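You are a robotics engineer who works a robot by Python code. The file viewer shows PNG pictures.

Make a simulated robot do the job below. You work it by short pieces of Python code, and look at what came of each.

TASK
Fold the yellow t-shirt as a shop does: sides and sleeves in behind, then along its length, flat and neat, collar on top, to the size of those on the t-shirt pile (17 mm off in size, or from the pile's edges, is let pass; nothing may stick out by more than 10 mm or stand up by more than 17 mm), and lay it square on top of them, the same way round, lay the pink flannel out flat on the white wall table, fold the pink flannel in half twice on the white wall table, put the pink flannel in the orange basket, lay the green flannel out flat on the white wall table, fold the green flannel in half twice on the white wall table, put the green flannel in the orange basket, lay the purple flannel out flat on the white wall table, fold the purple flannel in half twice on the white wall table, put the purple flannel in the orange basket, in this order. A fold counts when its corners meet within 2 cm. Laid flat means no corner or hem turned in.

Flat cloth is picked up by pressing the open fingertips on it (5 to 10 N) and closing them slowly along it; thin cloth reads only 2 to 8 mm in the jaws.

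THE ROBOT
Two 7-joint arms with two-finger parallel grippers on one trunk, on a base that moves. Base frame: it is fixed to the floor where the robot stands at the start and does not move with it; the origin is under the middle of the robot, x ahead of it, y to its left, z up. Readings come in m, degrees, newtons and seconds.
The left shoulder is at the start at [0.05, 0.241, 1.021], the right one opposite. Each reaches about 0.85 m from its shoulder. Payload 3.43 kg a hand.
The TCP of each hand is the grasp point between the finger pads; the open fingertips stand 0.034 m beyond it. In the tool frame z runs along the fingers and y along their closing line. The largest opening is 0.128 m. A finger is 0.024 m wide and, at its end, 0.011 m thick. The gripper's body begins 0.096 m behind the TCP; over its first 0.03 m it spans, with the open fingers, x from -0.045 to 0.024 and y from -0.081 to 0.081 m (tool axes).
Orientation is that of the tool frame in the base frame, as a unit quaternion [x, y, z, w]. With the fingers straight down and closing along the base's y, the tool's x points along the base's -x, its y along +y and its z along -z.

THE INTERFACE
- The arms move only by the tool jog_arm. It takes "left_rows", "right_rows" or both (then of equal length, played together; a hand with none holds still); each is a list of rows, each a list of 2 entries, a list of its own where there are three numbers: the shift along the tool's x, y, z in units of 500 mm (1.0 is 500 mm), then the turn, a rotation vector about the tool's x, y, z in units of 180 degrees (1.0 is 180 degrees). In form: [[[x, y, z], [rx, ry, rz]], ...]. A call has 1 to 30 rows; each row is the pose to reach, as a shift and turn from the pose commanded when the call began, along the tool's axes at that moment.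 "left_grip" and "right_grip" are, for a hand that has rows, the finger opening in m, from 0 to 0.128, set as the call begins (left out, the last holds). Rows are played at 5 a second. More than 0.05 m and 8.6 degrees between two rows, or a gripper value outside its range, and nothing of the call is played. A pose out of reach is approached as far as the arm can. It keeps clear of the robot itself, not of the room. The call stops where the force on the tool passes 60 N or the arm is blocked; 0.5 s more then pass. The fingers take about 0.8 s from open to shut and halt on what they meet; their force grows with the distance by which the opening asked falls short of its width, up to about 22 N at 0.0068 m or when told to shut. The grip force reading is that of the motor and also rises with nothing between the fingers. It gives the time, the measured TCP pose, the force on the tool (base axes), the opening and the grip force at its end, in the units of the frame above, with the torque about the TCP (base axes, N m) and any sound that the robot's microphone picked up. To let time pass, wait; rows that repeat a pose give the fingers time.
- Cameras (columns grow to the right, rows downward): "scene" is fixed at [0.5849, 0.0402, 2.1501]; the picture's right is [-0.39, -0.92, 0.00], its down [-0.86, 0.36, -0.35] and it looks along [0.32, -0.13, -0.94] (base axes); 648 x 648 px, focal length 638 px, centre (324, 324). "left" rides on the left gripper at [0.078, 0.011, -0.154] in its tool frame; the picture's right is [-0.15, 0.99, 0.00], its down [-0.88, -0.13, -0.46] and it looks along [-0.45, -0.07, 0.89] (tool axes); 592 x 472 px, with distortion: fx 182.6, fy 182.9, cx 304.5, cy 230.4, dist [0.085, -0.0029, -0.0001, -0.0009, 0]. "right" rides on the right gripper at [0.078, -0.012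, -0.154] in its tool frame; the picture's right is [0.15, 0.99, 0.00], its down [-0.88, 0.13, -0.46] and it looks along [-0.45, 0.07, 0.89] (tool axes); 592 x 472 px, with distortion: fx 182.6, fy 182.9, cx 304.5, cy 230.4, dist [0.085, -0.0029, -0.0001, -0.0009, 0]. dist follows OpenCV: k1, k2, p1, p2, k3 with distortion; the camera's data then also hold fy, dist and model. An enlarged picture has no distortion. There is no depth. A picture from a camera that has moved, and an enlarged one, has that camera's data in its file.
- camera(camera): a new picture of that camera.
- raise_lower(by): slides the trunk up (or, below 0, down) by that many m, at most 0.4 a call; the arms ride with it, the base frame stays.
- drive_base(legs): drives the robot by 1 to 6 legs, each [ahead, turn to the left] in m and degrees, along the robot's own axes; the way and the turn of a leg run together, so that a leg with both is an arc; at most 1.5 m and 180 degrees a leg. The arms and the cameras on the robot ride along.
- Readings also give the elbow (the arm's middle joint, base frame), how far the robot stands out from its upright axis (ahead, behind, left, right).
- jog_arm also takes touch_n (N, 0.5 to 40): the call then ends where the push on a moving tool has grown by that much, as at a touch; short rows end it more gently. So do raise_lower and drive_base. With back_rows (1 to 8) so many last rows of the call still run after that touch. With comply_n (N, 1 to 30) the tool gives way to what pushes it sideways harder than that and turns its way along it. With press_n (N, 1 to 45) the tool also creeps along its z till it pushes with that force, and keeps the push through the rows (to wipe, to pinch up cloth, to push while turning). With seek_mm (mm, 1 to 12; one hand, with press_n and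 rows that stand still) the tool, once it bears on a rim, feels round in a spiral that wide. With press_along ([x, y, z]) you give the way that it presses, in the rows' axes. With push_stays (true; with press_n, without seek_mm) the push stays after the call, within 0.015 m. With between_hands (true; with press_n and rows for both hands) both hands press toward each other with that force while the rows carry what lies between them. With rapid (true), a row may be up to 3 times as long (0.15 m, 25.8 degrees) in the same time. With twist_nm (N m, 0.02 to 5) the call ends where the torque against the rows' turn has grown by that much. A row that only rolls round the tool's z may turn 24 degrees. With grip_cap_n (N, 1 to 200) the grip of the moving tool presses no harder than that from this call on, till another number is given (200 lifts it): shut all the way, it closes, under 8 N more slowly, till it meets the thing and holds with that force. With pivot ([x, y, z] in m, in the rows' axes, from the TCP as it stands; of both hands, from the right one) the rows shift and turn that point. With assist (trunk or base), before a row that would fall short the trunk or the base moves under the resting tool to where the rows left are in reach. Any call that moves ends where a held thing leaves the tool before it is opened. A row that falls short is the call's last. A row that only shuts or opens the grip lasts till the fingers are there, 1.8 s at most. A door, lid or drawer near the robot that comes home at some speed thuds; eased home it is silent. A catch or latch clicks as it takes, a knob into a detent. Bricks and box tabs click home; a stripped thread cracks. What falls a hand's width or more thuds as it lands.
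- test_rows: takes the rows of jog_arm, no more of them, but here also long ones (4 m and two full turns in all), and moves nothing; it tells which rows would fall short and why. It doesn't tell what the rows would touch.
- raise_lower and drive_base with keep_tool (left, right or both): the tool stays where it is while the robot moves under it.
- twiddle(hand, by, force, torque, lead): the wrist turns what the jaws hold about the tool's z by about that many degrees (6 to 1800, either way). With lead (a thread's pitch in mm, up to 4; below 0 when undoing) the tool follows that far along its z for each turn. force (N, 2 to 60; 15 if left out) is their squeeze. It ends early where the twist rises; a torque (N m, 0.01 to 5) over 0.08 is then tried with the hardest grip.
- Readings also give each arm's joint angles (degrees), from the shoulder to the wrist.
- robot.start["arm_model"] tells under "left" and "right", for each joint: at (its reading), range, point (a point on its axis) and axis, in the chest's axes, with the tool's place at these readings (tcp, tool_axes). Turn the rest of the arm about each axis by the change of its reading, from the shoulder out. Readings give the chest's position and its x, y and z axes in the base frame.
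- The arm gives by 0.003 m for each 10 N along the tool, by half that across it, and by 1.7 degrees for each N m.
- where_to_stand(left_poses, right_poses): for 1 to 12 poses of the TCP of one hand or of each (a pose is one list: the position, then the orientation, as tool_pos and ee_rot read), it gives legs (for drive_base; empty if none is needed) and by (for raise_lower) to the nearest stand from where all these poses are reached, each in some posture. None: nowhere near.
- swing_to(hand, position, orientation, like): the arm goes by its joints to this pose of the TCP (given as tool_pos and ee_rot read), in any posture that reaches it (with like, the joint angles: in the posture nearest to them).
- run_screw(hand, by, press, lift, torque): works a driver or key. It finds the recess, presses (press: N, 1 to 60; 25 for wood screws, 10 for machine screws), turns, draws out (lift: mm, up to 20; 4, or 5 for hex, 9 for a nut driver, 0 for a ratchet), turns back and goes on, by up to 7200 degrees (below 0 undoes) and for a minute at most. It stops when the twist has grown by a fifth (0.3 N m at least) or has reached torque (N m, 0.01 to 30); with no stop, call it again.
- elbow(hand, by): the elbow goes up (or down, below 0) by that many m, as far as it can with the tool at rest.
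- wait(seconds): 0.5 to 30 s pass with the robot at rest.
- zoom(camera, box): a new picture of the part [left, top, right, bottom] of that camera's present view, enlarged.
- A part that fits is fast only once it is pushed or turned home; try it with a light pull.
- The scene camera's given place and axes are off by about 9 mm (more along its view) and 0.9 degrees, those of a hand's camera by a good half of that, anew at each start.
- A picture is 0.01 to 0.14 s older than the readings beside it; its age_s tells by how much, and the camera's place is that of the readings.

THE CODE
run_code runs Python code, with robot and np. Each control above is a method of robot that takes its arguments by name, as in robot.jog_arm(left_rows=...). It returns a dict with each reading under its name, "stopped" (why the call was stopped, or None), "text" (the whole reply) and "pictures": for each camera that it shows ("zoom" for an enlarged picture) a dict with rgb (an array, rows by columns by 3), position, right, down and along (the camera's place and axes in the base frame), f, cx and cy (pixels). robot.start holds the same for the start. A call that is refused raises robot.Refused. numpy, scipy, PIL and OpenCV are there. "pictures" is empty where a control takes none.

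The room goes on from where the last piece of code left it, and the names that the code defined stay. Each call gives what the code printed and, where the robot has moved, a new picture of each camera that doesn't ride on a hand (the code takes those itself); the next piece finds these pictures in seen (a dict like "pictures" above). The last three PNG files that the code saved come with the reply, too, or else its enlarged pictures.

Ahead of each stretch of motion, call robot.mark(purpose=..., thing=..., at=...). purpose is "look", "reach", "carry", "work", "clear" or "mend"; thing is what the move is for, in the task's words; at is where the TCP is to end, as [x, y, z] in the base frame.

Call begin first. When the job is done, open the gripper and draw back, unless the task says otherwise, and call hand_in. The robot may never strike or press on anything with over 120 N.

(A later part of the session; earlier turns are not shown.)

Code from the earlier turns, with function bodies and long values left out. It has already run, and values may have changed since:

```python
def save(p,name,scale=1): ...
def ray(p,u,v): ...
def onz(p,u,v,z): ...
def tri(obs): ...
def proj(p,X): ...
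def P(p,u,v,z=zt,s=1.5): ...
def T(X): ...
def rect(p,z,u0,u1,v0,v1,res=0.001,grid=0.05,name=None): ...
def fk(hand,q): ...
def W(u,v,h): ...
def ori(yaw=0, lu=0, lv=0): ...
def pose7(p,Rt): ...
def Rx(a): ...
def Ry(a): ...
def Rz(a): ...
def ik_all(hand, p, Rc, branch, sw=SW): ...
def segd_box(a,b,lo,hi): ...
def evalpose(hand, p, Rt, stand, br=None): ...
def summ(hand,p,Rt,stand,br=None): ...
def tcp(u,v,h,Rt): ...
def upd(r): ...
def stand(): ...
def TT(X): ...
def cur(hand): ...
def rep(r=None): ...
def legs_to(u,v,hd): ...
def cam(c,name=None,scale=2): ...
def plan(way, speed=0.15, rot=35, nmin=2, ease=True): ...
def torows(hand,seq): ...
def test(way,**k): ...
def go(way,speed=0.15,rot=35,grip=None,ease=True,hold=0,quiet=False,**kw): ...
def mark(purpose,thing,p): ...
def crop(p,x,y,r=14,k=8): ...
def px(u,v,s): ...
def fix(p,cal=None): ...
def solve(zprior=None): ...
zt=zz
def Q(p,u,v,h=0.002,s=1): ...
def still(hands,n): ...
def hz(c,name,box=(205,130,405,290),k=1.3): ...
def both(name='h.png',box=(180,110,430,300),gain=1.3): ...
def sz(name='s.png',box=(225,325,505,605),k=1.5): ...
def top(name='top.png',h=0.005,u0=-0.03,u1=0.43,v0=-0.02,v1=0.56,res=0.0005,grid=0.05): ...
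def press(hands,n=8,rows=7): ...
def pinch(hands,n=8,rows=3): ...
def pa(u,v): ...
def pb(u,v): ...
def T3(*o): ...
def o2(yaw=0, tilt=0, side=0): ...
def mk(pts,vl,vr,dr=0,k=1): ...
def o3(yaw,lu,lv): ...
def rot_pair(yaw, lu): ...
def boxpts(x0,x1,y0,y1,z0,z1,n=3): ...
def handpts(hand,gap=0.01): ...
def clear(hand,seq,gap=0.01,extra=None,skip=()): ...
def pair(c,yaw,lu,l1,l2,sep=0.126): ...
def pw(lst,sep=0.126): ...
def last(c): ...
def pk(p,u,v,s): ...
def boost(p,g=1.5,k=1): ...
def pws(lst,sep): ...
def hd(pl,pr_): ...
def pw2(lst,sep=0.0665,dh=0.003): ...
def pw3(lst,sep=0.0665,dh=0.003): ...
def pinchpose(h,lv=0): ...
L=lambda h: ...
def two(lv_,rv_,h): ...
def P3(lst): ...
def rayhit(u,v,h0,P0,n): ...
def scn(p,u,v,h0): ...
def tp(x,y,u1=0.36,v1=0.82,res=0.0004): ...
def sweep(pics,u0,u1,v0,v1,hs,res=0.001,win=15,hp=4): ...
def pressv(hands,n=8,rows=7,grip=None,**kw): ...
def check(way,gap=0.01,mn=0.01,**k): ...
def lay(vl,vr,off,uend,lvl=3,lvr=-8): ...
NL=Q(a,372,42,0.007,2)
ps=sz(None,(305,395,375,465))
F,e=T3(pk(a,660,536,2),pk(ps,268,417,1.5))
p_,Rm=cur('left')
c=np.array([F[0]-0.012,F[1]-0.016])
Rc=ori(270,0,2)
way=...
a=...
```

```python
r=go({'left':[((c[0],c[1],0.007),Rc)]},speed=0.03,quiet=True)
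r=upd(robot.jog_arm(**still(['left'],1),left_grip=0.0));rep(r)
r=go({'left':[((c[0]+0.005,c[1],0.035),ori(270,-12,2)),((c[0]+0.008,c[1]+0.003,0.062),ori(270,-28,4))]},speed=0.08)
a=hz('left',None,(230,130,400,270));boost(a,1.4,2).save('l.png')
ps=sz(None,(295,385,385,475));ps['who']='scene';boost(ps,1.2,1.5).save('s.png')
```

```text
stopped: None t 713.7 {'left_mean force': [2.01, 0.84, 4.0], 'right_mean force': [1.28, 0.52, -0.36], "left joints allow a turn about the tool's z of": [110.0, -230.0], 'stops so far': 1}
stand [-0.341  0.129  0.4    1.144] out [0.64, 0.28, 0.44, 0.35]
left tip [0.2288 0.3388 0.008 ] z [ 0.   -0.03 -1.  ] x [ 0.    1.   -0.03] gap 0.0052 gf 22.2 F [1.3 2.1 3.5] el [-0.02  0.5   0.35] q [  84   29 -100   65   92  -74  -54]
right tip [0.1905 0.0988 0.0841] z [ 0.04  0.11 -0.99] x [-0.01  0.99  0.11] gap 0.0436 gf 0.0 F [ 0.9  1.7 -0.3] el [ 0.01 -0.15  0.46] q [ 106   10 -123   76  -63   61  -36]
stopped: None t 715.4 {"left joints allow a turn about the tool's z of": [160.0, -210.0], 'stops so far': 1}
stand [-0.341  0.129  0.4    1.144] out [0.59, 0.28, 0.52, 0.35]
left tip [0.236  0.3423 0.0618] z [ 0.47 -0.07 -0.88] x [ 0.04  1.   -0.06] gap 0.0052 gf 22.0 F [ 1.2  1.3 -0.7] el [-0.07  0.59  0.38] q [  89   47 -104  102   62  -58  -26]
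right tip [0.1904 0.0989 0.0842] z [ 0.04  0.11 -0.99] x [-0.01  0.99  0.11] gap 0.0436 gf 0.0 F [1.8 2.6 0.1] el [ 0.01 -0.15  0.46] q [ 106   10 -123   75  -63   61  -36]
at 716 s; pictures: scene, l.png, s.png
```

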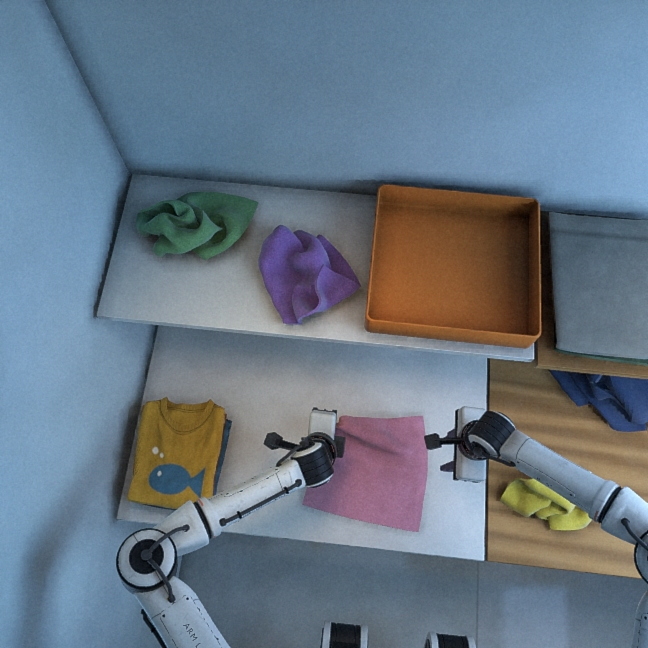

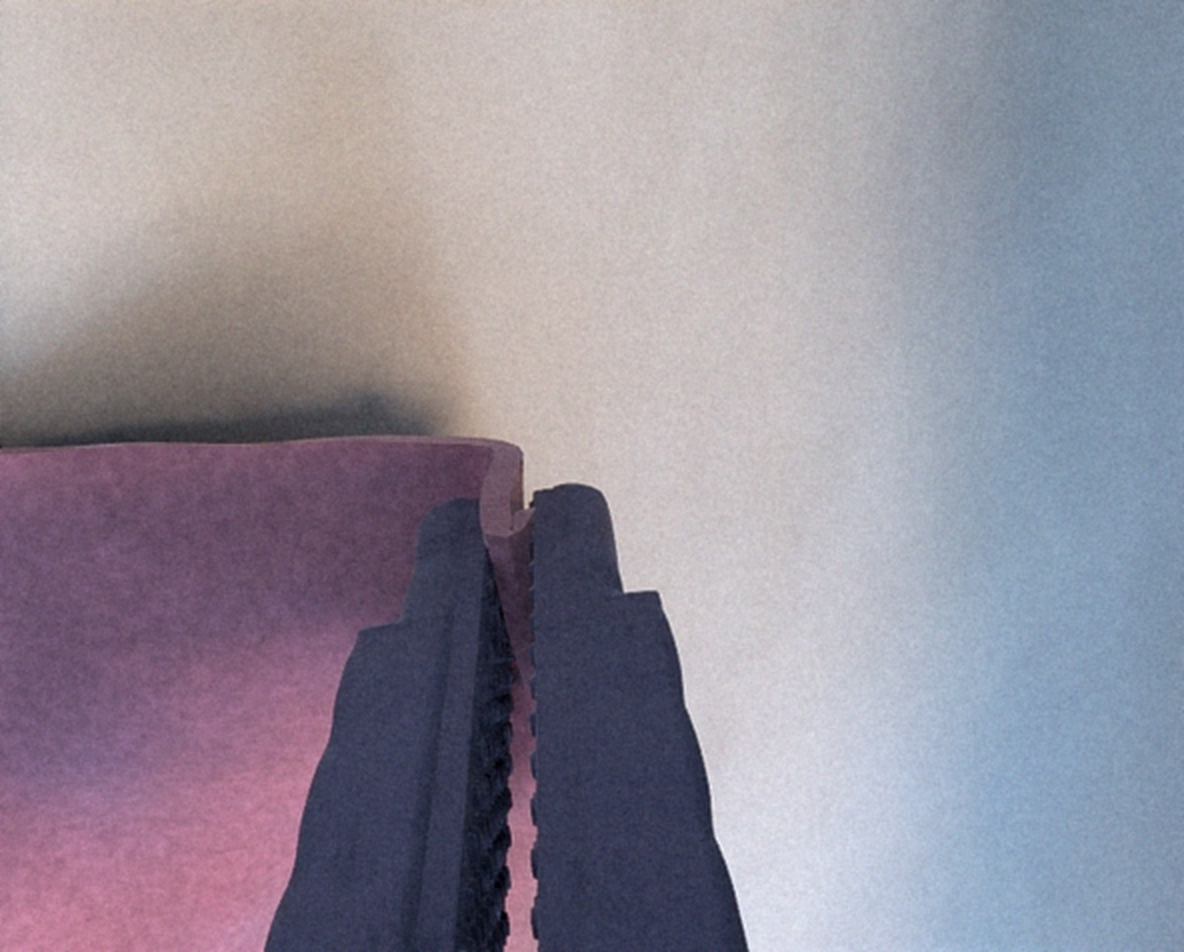

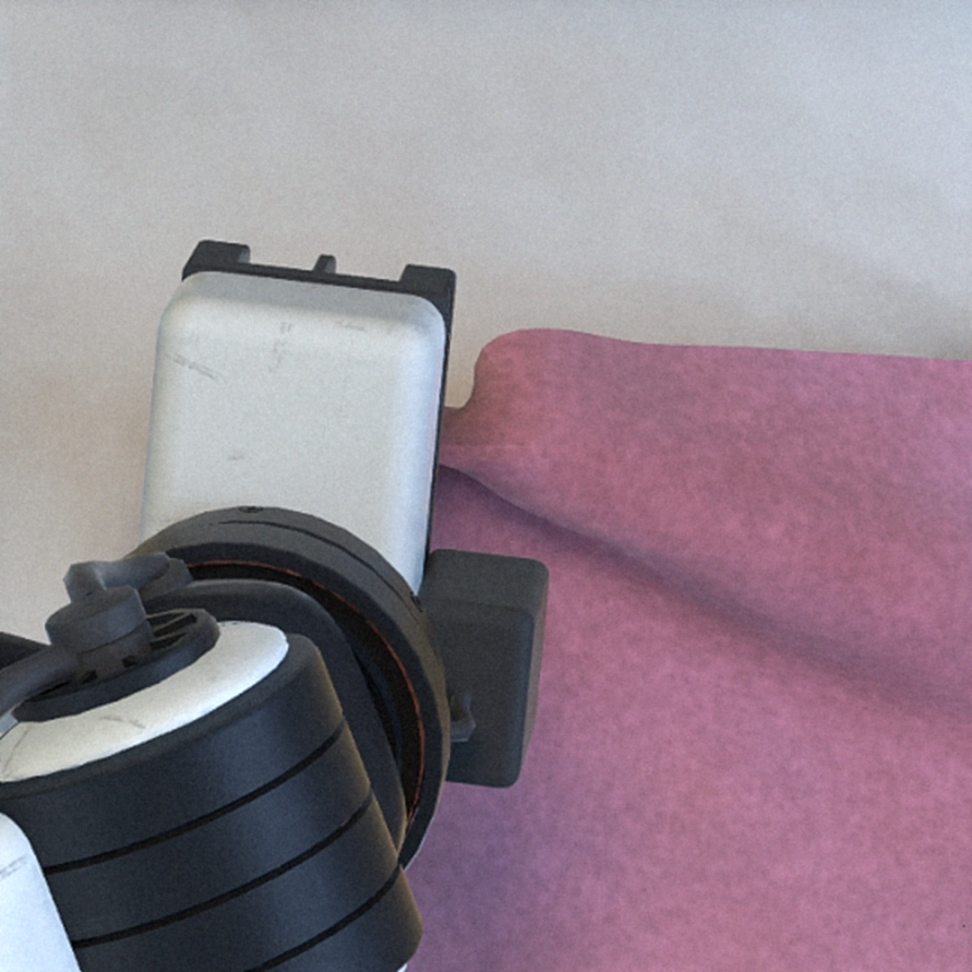

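```python
mark('clear','pink flannel',(0.2,0.35,0.09))
r=go({'left':[((c[0]+0.014,c[1]+0.005,0.072),ori(270,-28,4)),((c[0]-0.02,c[1]+0.012,0.095),ori(270,-14,4))]},speed=[0.02,0.08],grip={'left':0.05})
a=hz('left',None,(200,130,420,290));boost(a,1.4,1.6).save('l.png')
p,raw=top()
```

```text
stopped: None t 717.7 {"left joints allow a turn about the tool's z of": [130.0, -210.0], 'stops so far': 1}
stand [-0.341  0.129  0.4    1.144] out [0.59, 0.28, 0.52, 0.35]
left tip [0.2091 0.3506 0.0944] z [ 0.24 -0.07 -0.97] x [ 0.01  1.   -0.07] gap 0.0504 gf 0.0 F [3.  1.9 1.5] el [-0.07  0.58  0.4 ] q [  95   45 -102   95   85  -69  -39]
right tip [0.1906 0.0989 0.0841] z [ 0.04  0.11 -0.99] x [-0.01  0.99  0.11] gap 0.0436 gf 0.1 F [-0.   3.   0.1] el [ 0.01 -0.15  0.46] q [ 106   10 -123   76  -63   61  -36]
at 718 s; pictures: scene, l.png, top.png
```

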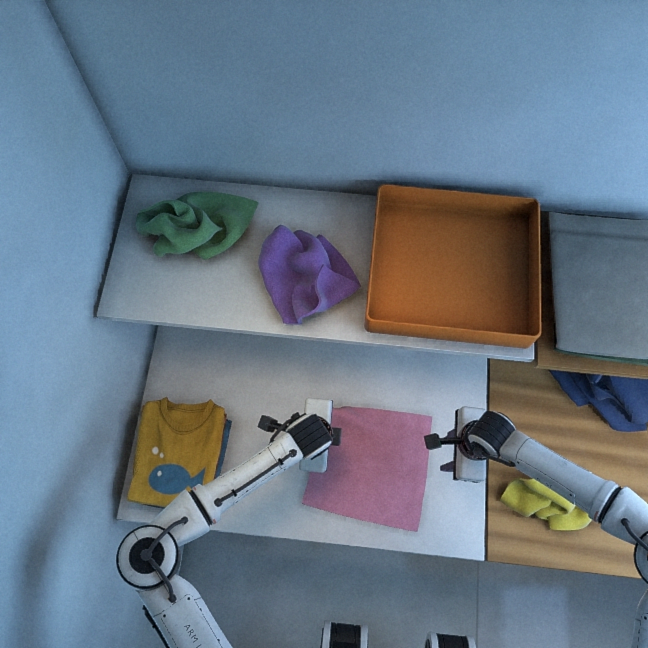

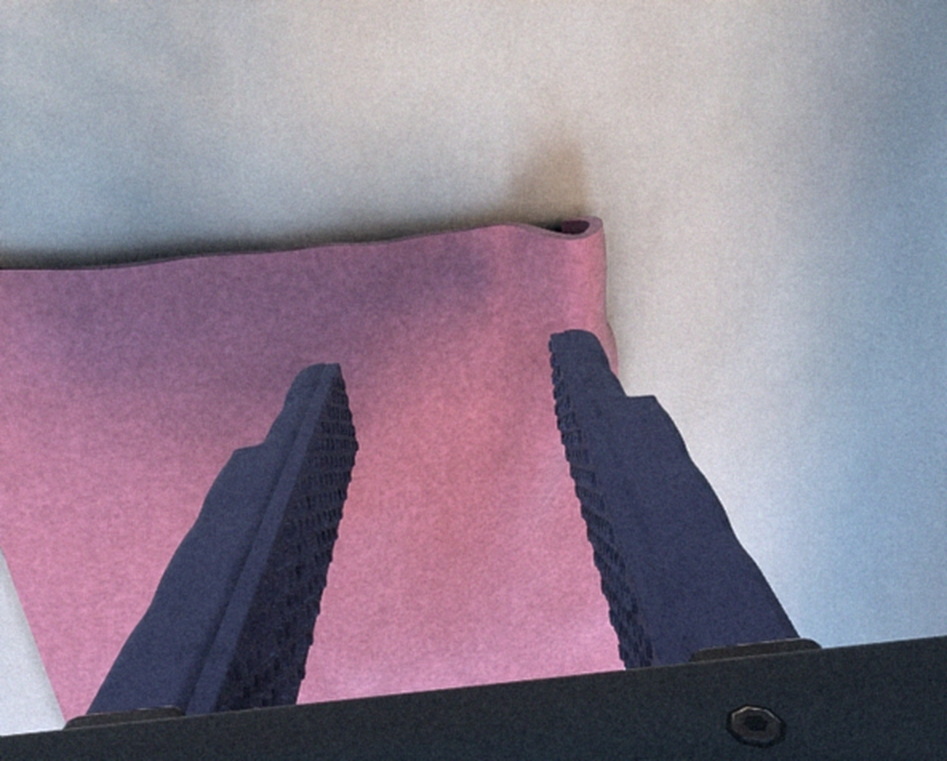

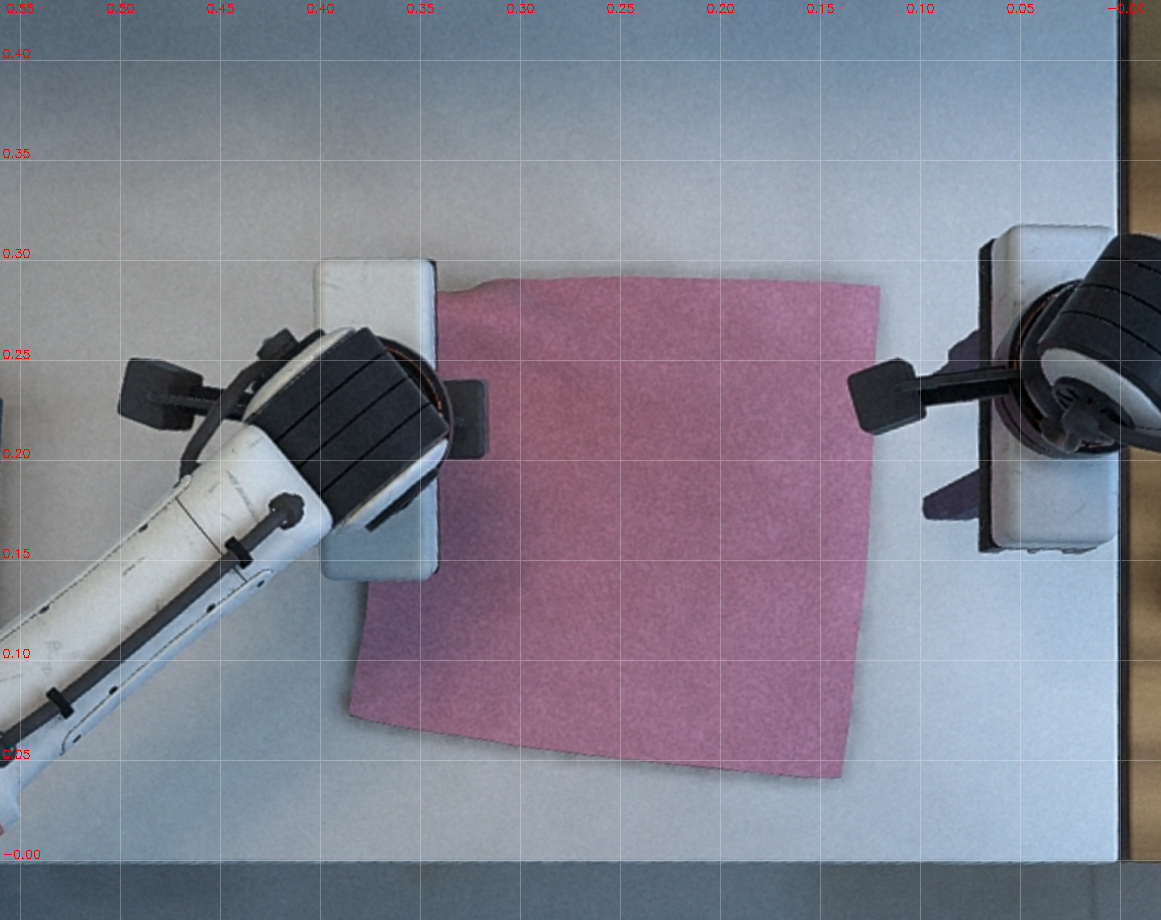

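```python
N=Q(a,603,225,0.012,1.6);Hm=Q(a,330,245,0.007,1.6);print(N,Hm,Q(a,555,228,0.005,1.6))
d=(N-Hm)[:2];d/=np.linalg.norm(d);n_=np.array([-d[1],d[0]]);yaw=270+np.degrees(np.arctan2(d[1],d[0]))
c=N[:2]-0.062*d-0.018*n_;print(c,yaw)
Rc=ori(yaw,0,2)
mark('mend','pink flannel',(c[0],c[1],0.007))
r=go({'left':[((c[0],c[1],0.035),Rc),((c[0],c[1],0.009),Rc)]},speed=[0.1,0.05],grip={'left':0.036},quiet=True)
r=pressv(['left'],8,3)
r=pressv(['left'],8,3,grip=0.0)
r=go({'left':[((c[0]+0.005,c[1],0.05),ori(yaw,-18,2)),((c[0]+0.005,c[1]-0.005,0.095),ori(yaw,-42,4))]},speed=0.1,hold=3)
a=hz('left',None,(230,130,400,270));boost(a,1.4,2).save('l.png')
ps=sz(None,(280,380,390,490));ps['who']='scene';boost(ps,1.2,1.5).save('s.png')
```

```text
[0.2839 0.3605 0.012 ] [0.1921 0.3708 0.007 ] [0.2692 0.3608 0.005 ]
[0.2202 0.3495] 263.61533540390496
stopped: None t 720.6 {'left_mean force': [2.82, 0.71, 4.77], 'right_mean force': [1.84, 3.87, -0.13], "left joints allow a turn about the tool's z of": [110.0, -230.0], 'stops so far': 1}
stand [-0.341  0.129  0.4    1.143] out [0.63, 0.28, 0.45, 0.35]
left tip [0.2211 0.3494 0.0069] z [ 0.01 -0.04 -1.  ] x [ 0.11  0.99 -0.04] gap 0.0364 gf 0.5 F [1.2 1.8 6.7] el [-0.02  0.52  0.36] q [  86   31 -104   69   94  -72  -60]
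right tip [0.1904 0.0988 0.0843] z [ 0.04  0.11 -0.99] x [-0.01  0.99  0.11] gap 0.0436 gf 0.0 F [-1.1  4.3 -0.1] el [ 0.01 -0.15  0.46] q [ 106   10 -123   76  -63   61  -36]
stopped: None t 726.2 {'left_mean force': [2.81, 3.02, 8.49], 'right_mean force': [1.14, 2.95, -0.39], "left joints allow a turn about the tool's z of": [110.0, -230.0], 'stops so far': 1}
stand [-0.341  0.129  0.4    1.143] out [0.63, 0.28, 0.45, 0.35]
left tip [0.2215 0.3492 0.0068] z [ 0.01 -0.03 -1.  ] x [ 0.11  0.99 -0.03] gap 0.007 gf 2.4 F [1.7 3.7 7.4] el [-0.02  0.52  0.36] q [  86   31 -104   68   94  -72  -60]
right tip [0.1903 0.0988 0.0844] z [ 0.04  0.11 -0.99] x [-0.01  0.99  0.11] gap 0.0436 gf 0.2 F [-0.5  2.8 -0.3] el [ 0.01 -0.15  0.46] q [ 106   10 -123   76  -63   61  -36]
stopped: None t 728.5 {'left_mean force': [1.95, 1.91, -0.55], 'right_mean force': [1.39, 0.94, -1.14], "left joints allow a turn about the tool's z of": [180.0, -280.0], 'stops so far': 1}
stand [-0.341  0.129  0.4    1.144] out [0.59, 0.28, 0.55, 0.35]
left tip [0.2246 0.3446 0.0927] z [ 0.66 -0.07 -0.74] x [0.13 0.99 0.02] gap 0.0043 gf 21.6 F [1.2 3.1 0.5] el [-0.1   0.61  0.38] q [  89   54 -107  117   39  -57  -16]
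right tip [0.1906 0.0989 0.0842] z [ 0.04  0.11 -0.99] x [-0.01  0.99  0.11] gap 0.0436 gf 0.1 F [ 0.   0.8 -1. ] el [ 0.01 -0.15  0.46] q [ 106   10 -123   75  -63   61  -36]
at 729 s; pictures: scene, l.png, s.png
```

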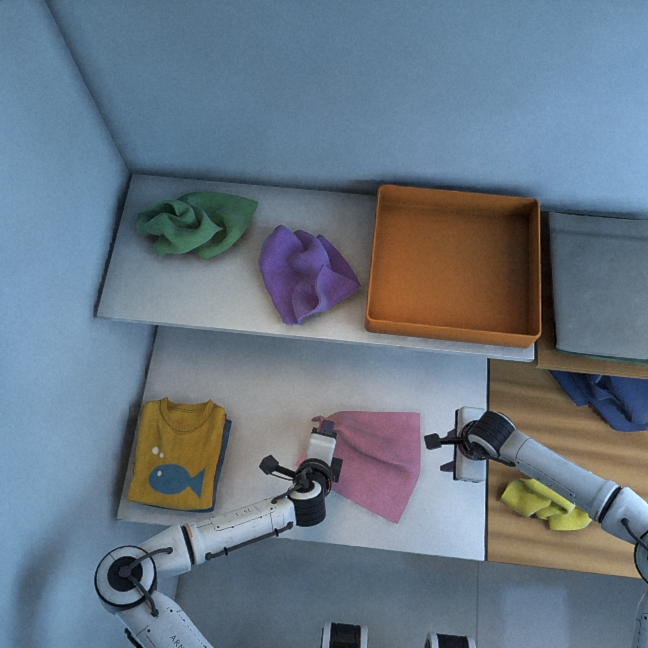

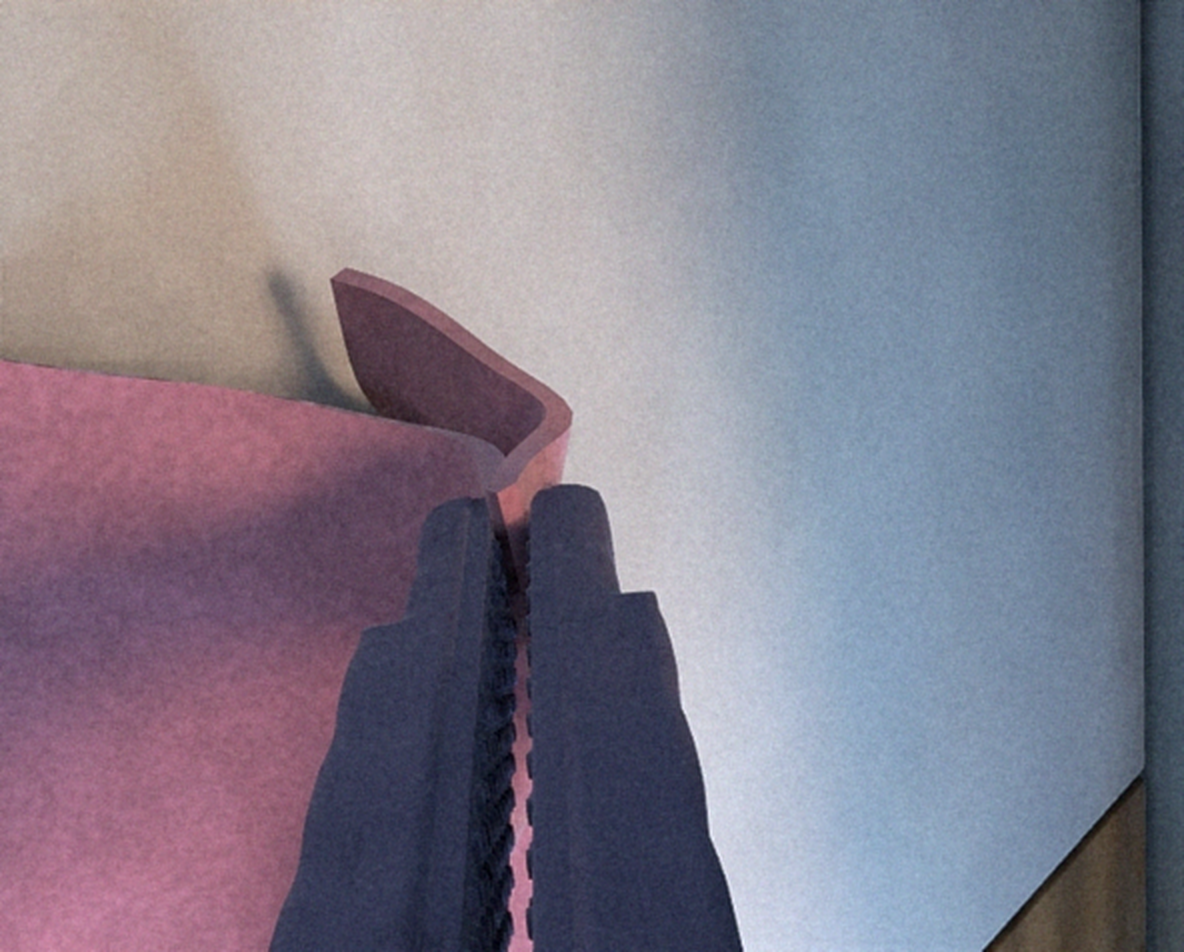

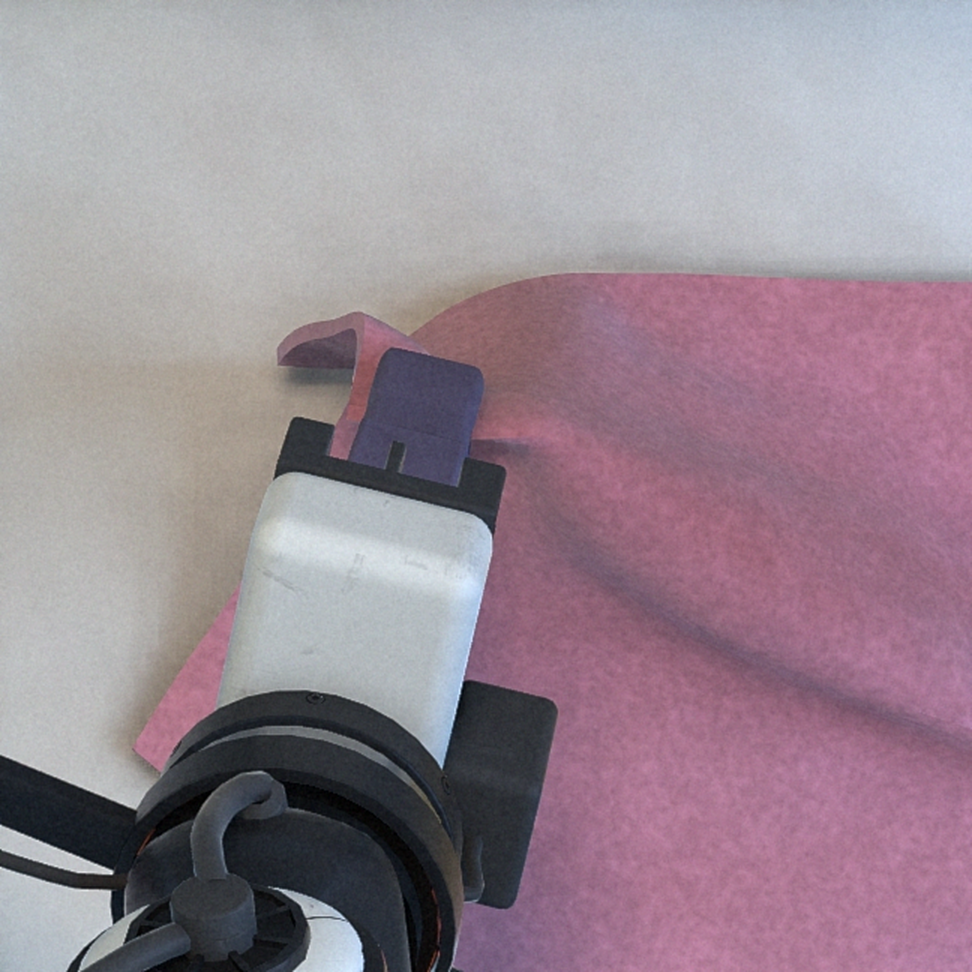

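```python
print(T3(pk(a,337,276,2),pk(ps,279,358,1.5)),T3(pk(a,560,415,2),pk(ps,358,318,1.5)))
way={'left':[((0.255,0.343,0.085),ori(266,-52,3)),((0.246,0.343,0.06),ori(268,-58,3)),((0.215,0.345,0.048),ori(270,-58,3)),((0.19,0.347,0.033),ori(270,-52,3))]}
if check(way,0.005):
    mark('mend','pink flannel',(0.19,0.347,0.033))
    r=go(way,speed=[0.08,0.05,0.06,0.06],rot=30)
    a=hz('left',None,(230,130,400,270));boost(a,1.4,2).save('l.png')
    p,raw=top()
```

```text
(array([0.2448, 0.3839, 0.0311]), [0.0004, 0.0004]) (array([0.2433, 0.3631, 0.0876]), [0.0005, 0.0005])
left {'table': (0.047, 'body', 4)}
hands 0.121 0 of 7
7 rows; every row is in reach
stopped: None t 731.5 {"left joints allow a turn about the tool's z of": [210.0, -260.0], 'stops so far': 1}
stand [-0.341  0.129  0.4    1.144] out [0.59, 0.28, 0.55, 0.35]
left tip [0.1906 0.347  0.0324] z [ 0.79 -0.06 -0.61] x [ 0.05  1.   -0.03] gap 0.0043 gf 21.9 F [ 0.7  1.9 -0.4] el [-0.12  0.62  0.32] q [  70   56 -107  122    3  -60    8]
right tip [0.1906 0.0988 0.0841] z [ 0.04  0.11 -0.99] x [-0.01  0.99  0.11] gap 0.0436 gf 0.0 F [ 0.1  2.9 -0.2] el [ 0.01 -0.15  0.46] q [ 106   10 -123   76  -63   61  -36]
at 732 s; pictures: scene, l.png, top.png
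```

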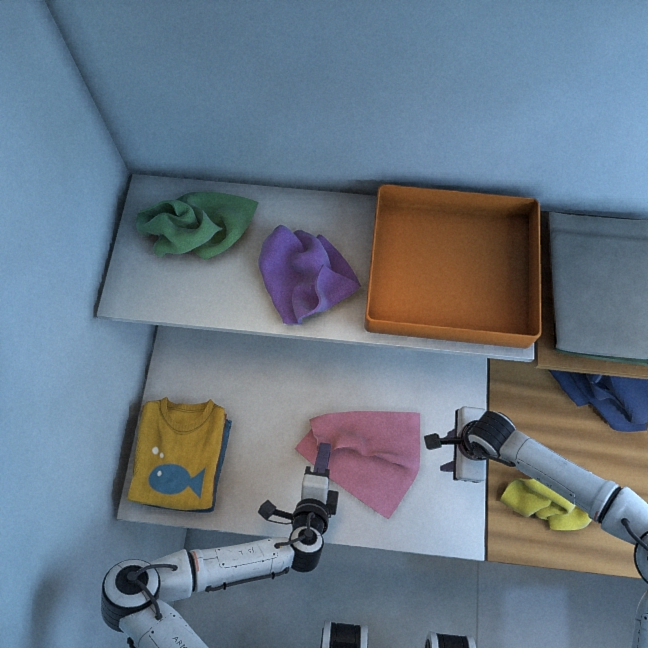

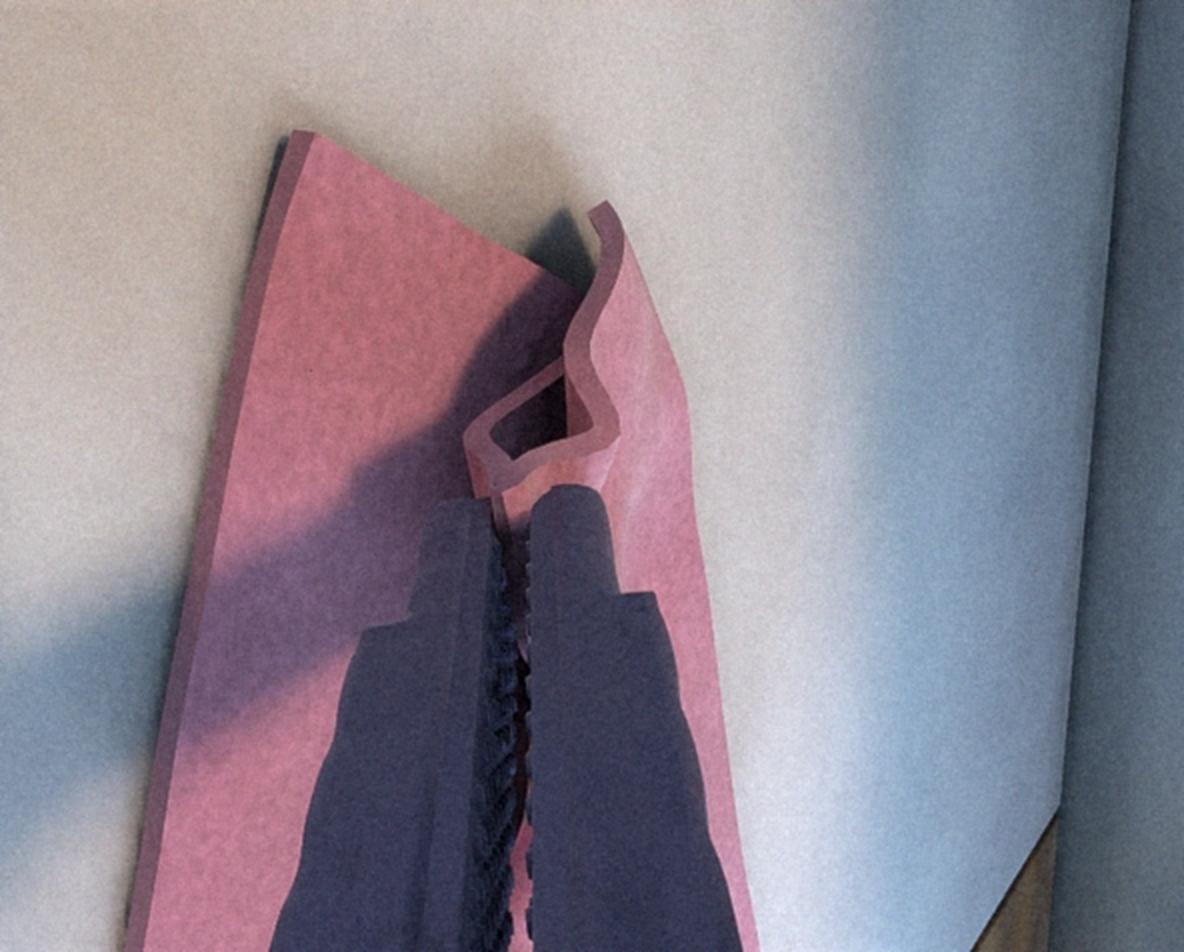

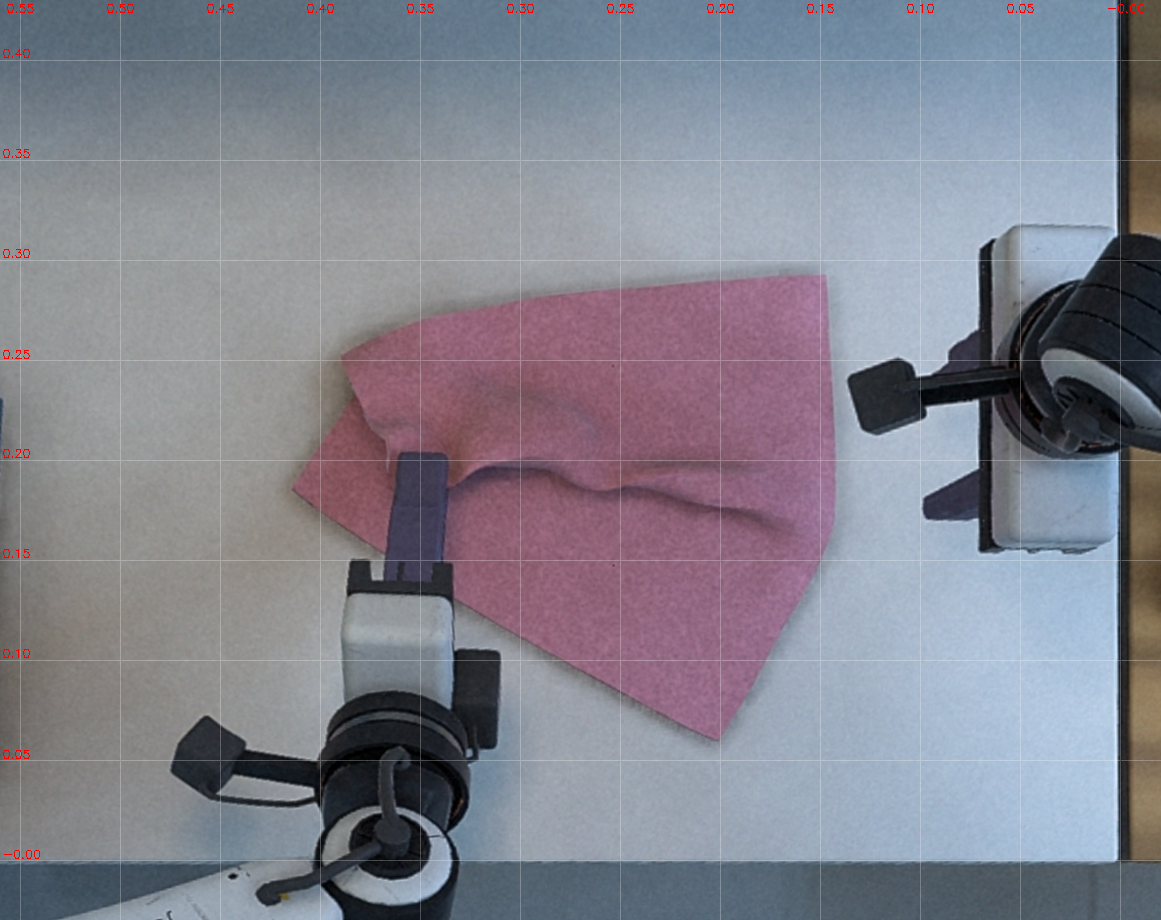

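```python
way={'left':[((0.184,0.348,0.041),ori(270,-50,3)),((0.16,0.36,0.07),ori(265,-35,3)),((0.17,0.385,0.055),ori(250,-8,3))]}
if check(way,0.036):
    r=go(way,speed=[0.012,0.08,0.08],rot=40,grip={'left':0.034})
    a=hz('left',None,(200,120,420,290));boost(a,1.4,1.6).save('l.png')
```

```text
left {}
hands 0.14 3 of 9
9 rows; every row is in reach
stopped: None t 734.8 {"left joints allow a turn about the tool's z of": [110.0, -230.0], 'stops so far': 1}
stand [-0.341  0.129  0.4    1.143] out [0.59, 0.28, 0.54, 0.35]
left tip [0.1692 0.3845 0.0554] z [ 0.13 -0.06 -0.99] x [ 0.34  0.94 -0.01] gap 0.0344 gf 0.0 F [0.9 2.7 4. ] el [-0.08  0.6   0.39] q [  94   50 -106   97   87  -69  -62]
right tip [0.1906 0.0989 0.0842] z [ 0.04  0.11 -0.99] x [-0.01  0.99  0.11] gap 0.0436 gf 0.1 F [-0.6  1.  -0.7] el [ 0.01 -0.15  0.46] q [ 106   10 -123   76  -63   61  -36]
at 735 s; pictures: scene, l.png
```

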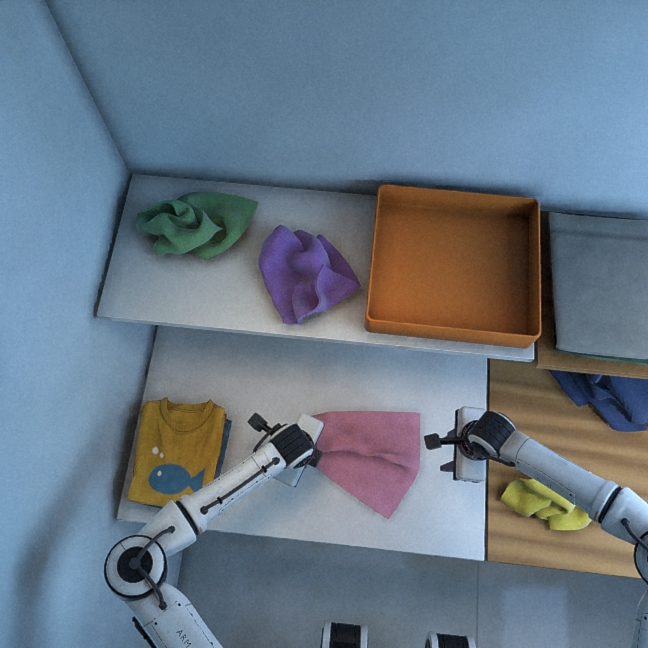

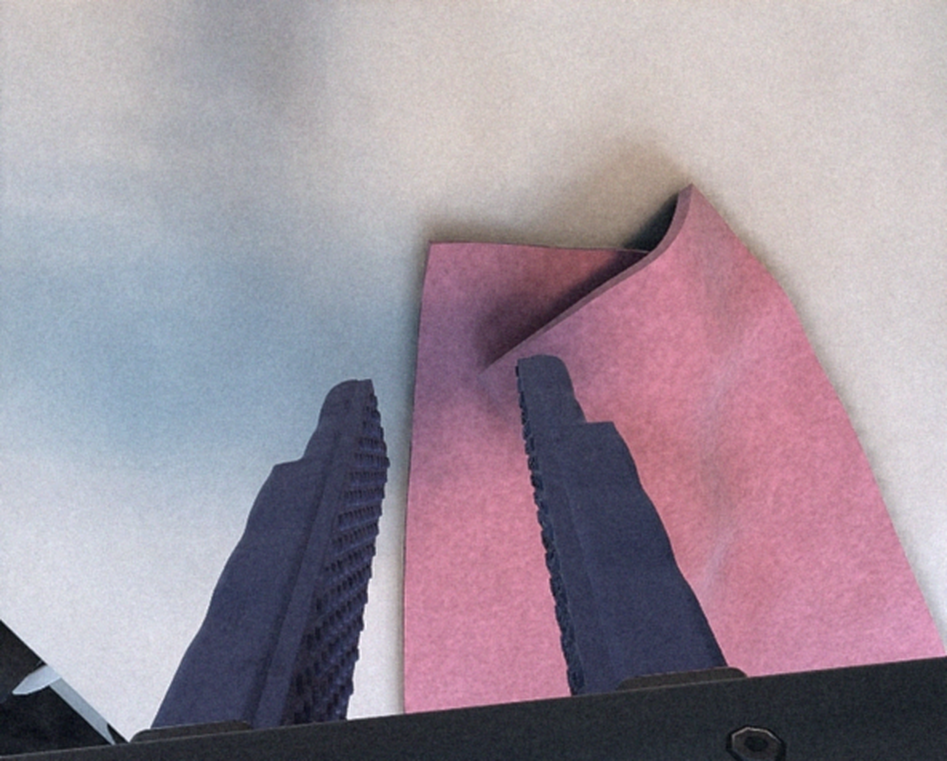

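```python
NL=Q(a,430,242,0.007,1.6);e1=Q(a,410,450,0.007,1.6)-NL;e2=Q(a,600,248,0.007,1.6)-NL;e1/=np.linalg.norm(e1);e2/=np.linalg.norm(e2)
print(NL,e1,e2,Q(a,484,368,0.02,1.6),Q(a,692,186,0.01,1.6))
c=NL+0.017*e1+0.013*e2;print(c)
Rc=ori(243,0,0)
mark('mend','pink flannel',(c[0],c[1],0.007))
r=go({'left':[((c[0],c[1],0.035),Rc),((c[0],c[1],0.009),Rc)]},speed=[0.04,0.05],grip={'left':0.006},quiet=True)
r=pressv(['left'],7,3)
p_,Rm=cur('left')
mark('mend','pink flannel',(0.05,0.375,0.007))
r=go({'left':[((0.12,0.395,p_[2]),ori(258,0,0)),((0.05,0.378,p_[2]),ori(274,0,0))]},speed=0.07,press_n=6)
a,b=both('h.png',(120,20,480,310),1.3)
p,raw=top()
```

```text
[0.1854 0.4151 0.007 ] [-0.5648 -0.8252  0.    ] [ 0.8544 -0.5196  0.    ] [0.1818 0.3792 0.02  ] [0.2574 0.3927 0.01  ]
[0.1869 0.3943 0.007 ]
stopped: None t 738.4 {'left_mean force': [3.45, 1.46, 6.03], 'right_mean force': [0.89, 2.43, -1.09], "left joints allow a turn about the tool's z of": [90.0, -250.0], 'stops so far': 1}
stand [-0.341  0.129  0.4    1.143] out [0.6, 0.28, 0.5, 0.35]
left tip [0.1878 0.3945 0.0086] z [ 0.  0. -1.] x [0.46 0.89 0.  ] gap 0.0059 gf 0.0 F [2.3 3.1 6.4] el [-0.05  0.56  0.37] q [  89   40 -108   80   92  -71  -78]
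right tip [0.1905 0.0988 0.0842] z [ 0.04  0.11 -0.99] x [-0.01  0.99  0.11] gap 0.0436 gf 0.0 F [-0.5  2.7 -1.1] el [ 0.01 -0.15  0.46] q [ 106   10 -123   76  -63   61  -36]
stopped: None t 741.3 {"left joints allow a turn about the tool's z of": [140.0, -200.0], 'stops so far': 1}
stand [-0.341  0.129  0.4    1.143] out [0.59, 0.28, 0.55, 0.35]
left tip [0.0496 0.3782 0.0067] z [-0.    0.01 -1.  ] x [-0.07  1.    0.01] gap 0.0059 gf 0.2 F [3.1 2.4 6.1] el [-0.11  0.62  0.37] q [  88   55 -109  115   80  -72  -25]
right tip [0.1905 0.0988 0.0842] z [ 0.04  0.11 -0.99] x [-0.01  0.99  0.11] gap 0.0436 gf 0.1 F [-0.3  2.9 -1.6] el [ 0.01 -0.15  0.46] q [ 106   10 -123   76  -63   61  -36]
at 741 s; pictures: scene, h.png, top.png
```

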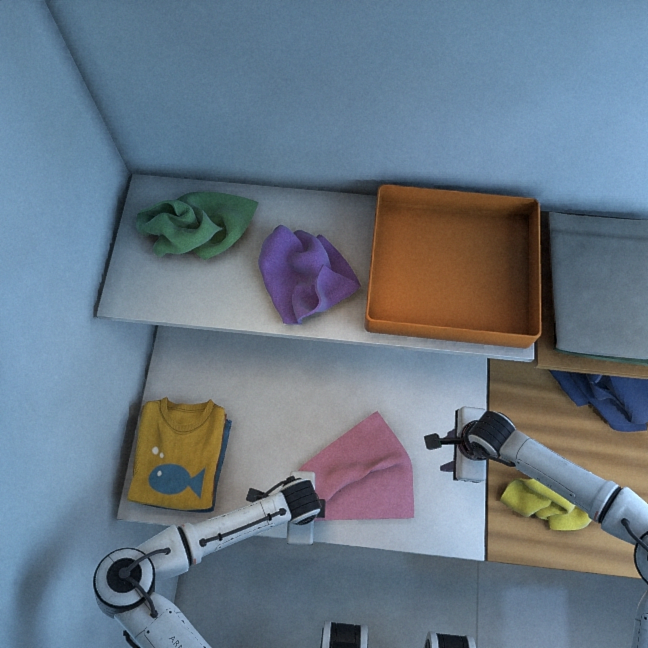

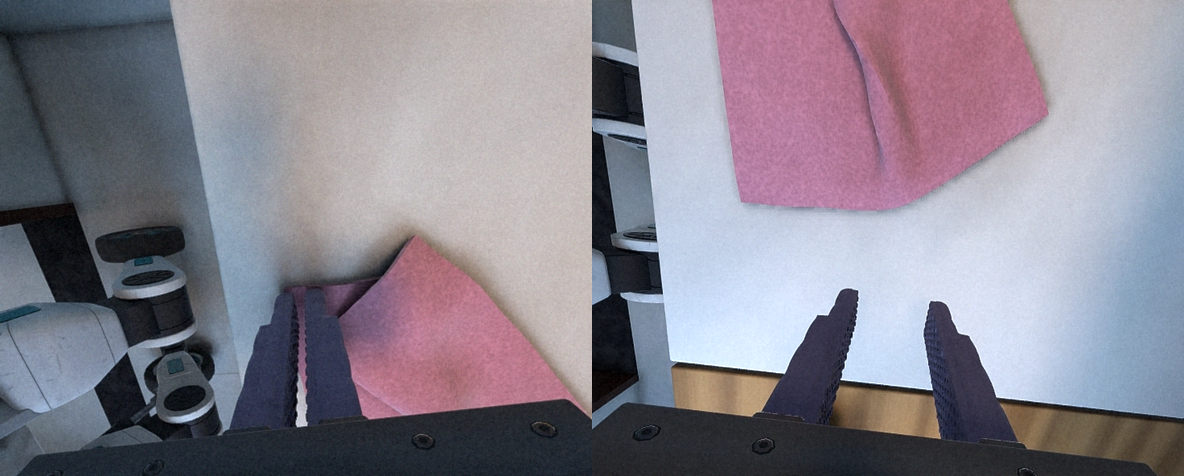

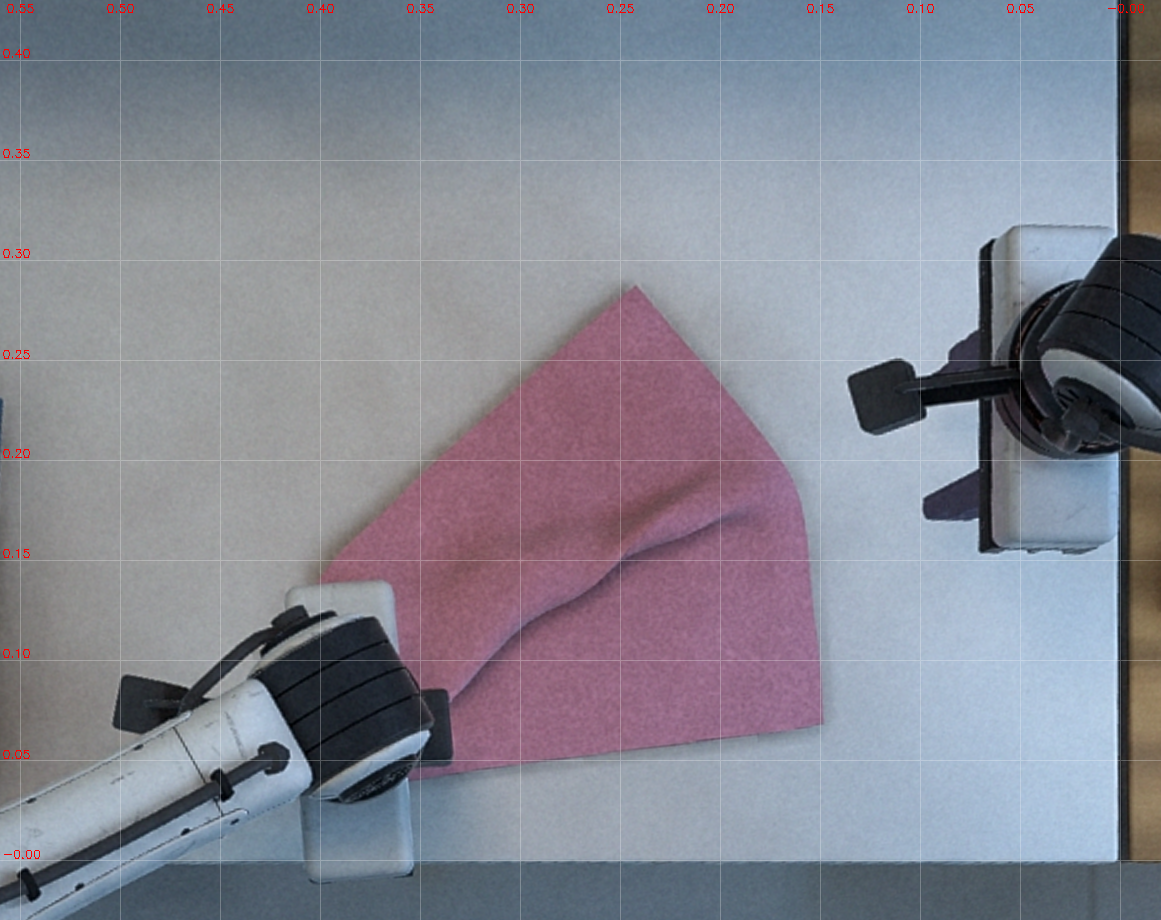

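```python
a=hz('left',None,(280,130,430,270));boost(a,1.4,2).save('l.png')
for xy in[(0,0)]: pass
raw=rect(fix(a),zt+0.008,0.0,0.22,0.28,0.47,0.00025,grid=0.02,name='t2.png')
```

```text
at 741 s; pictures: l.png, t2.png
```

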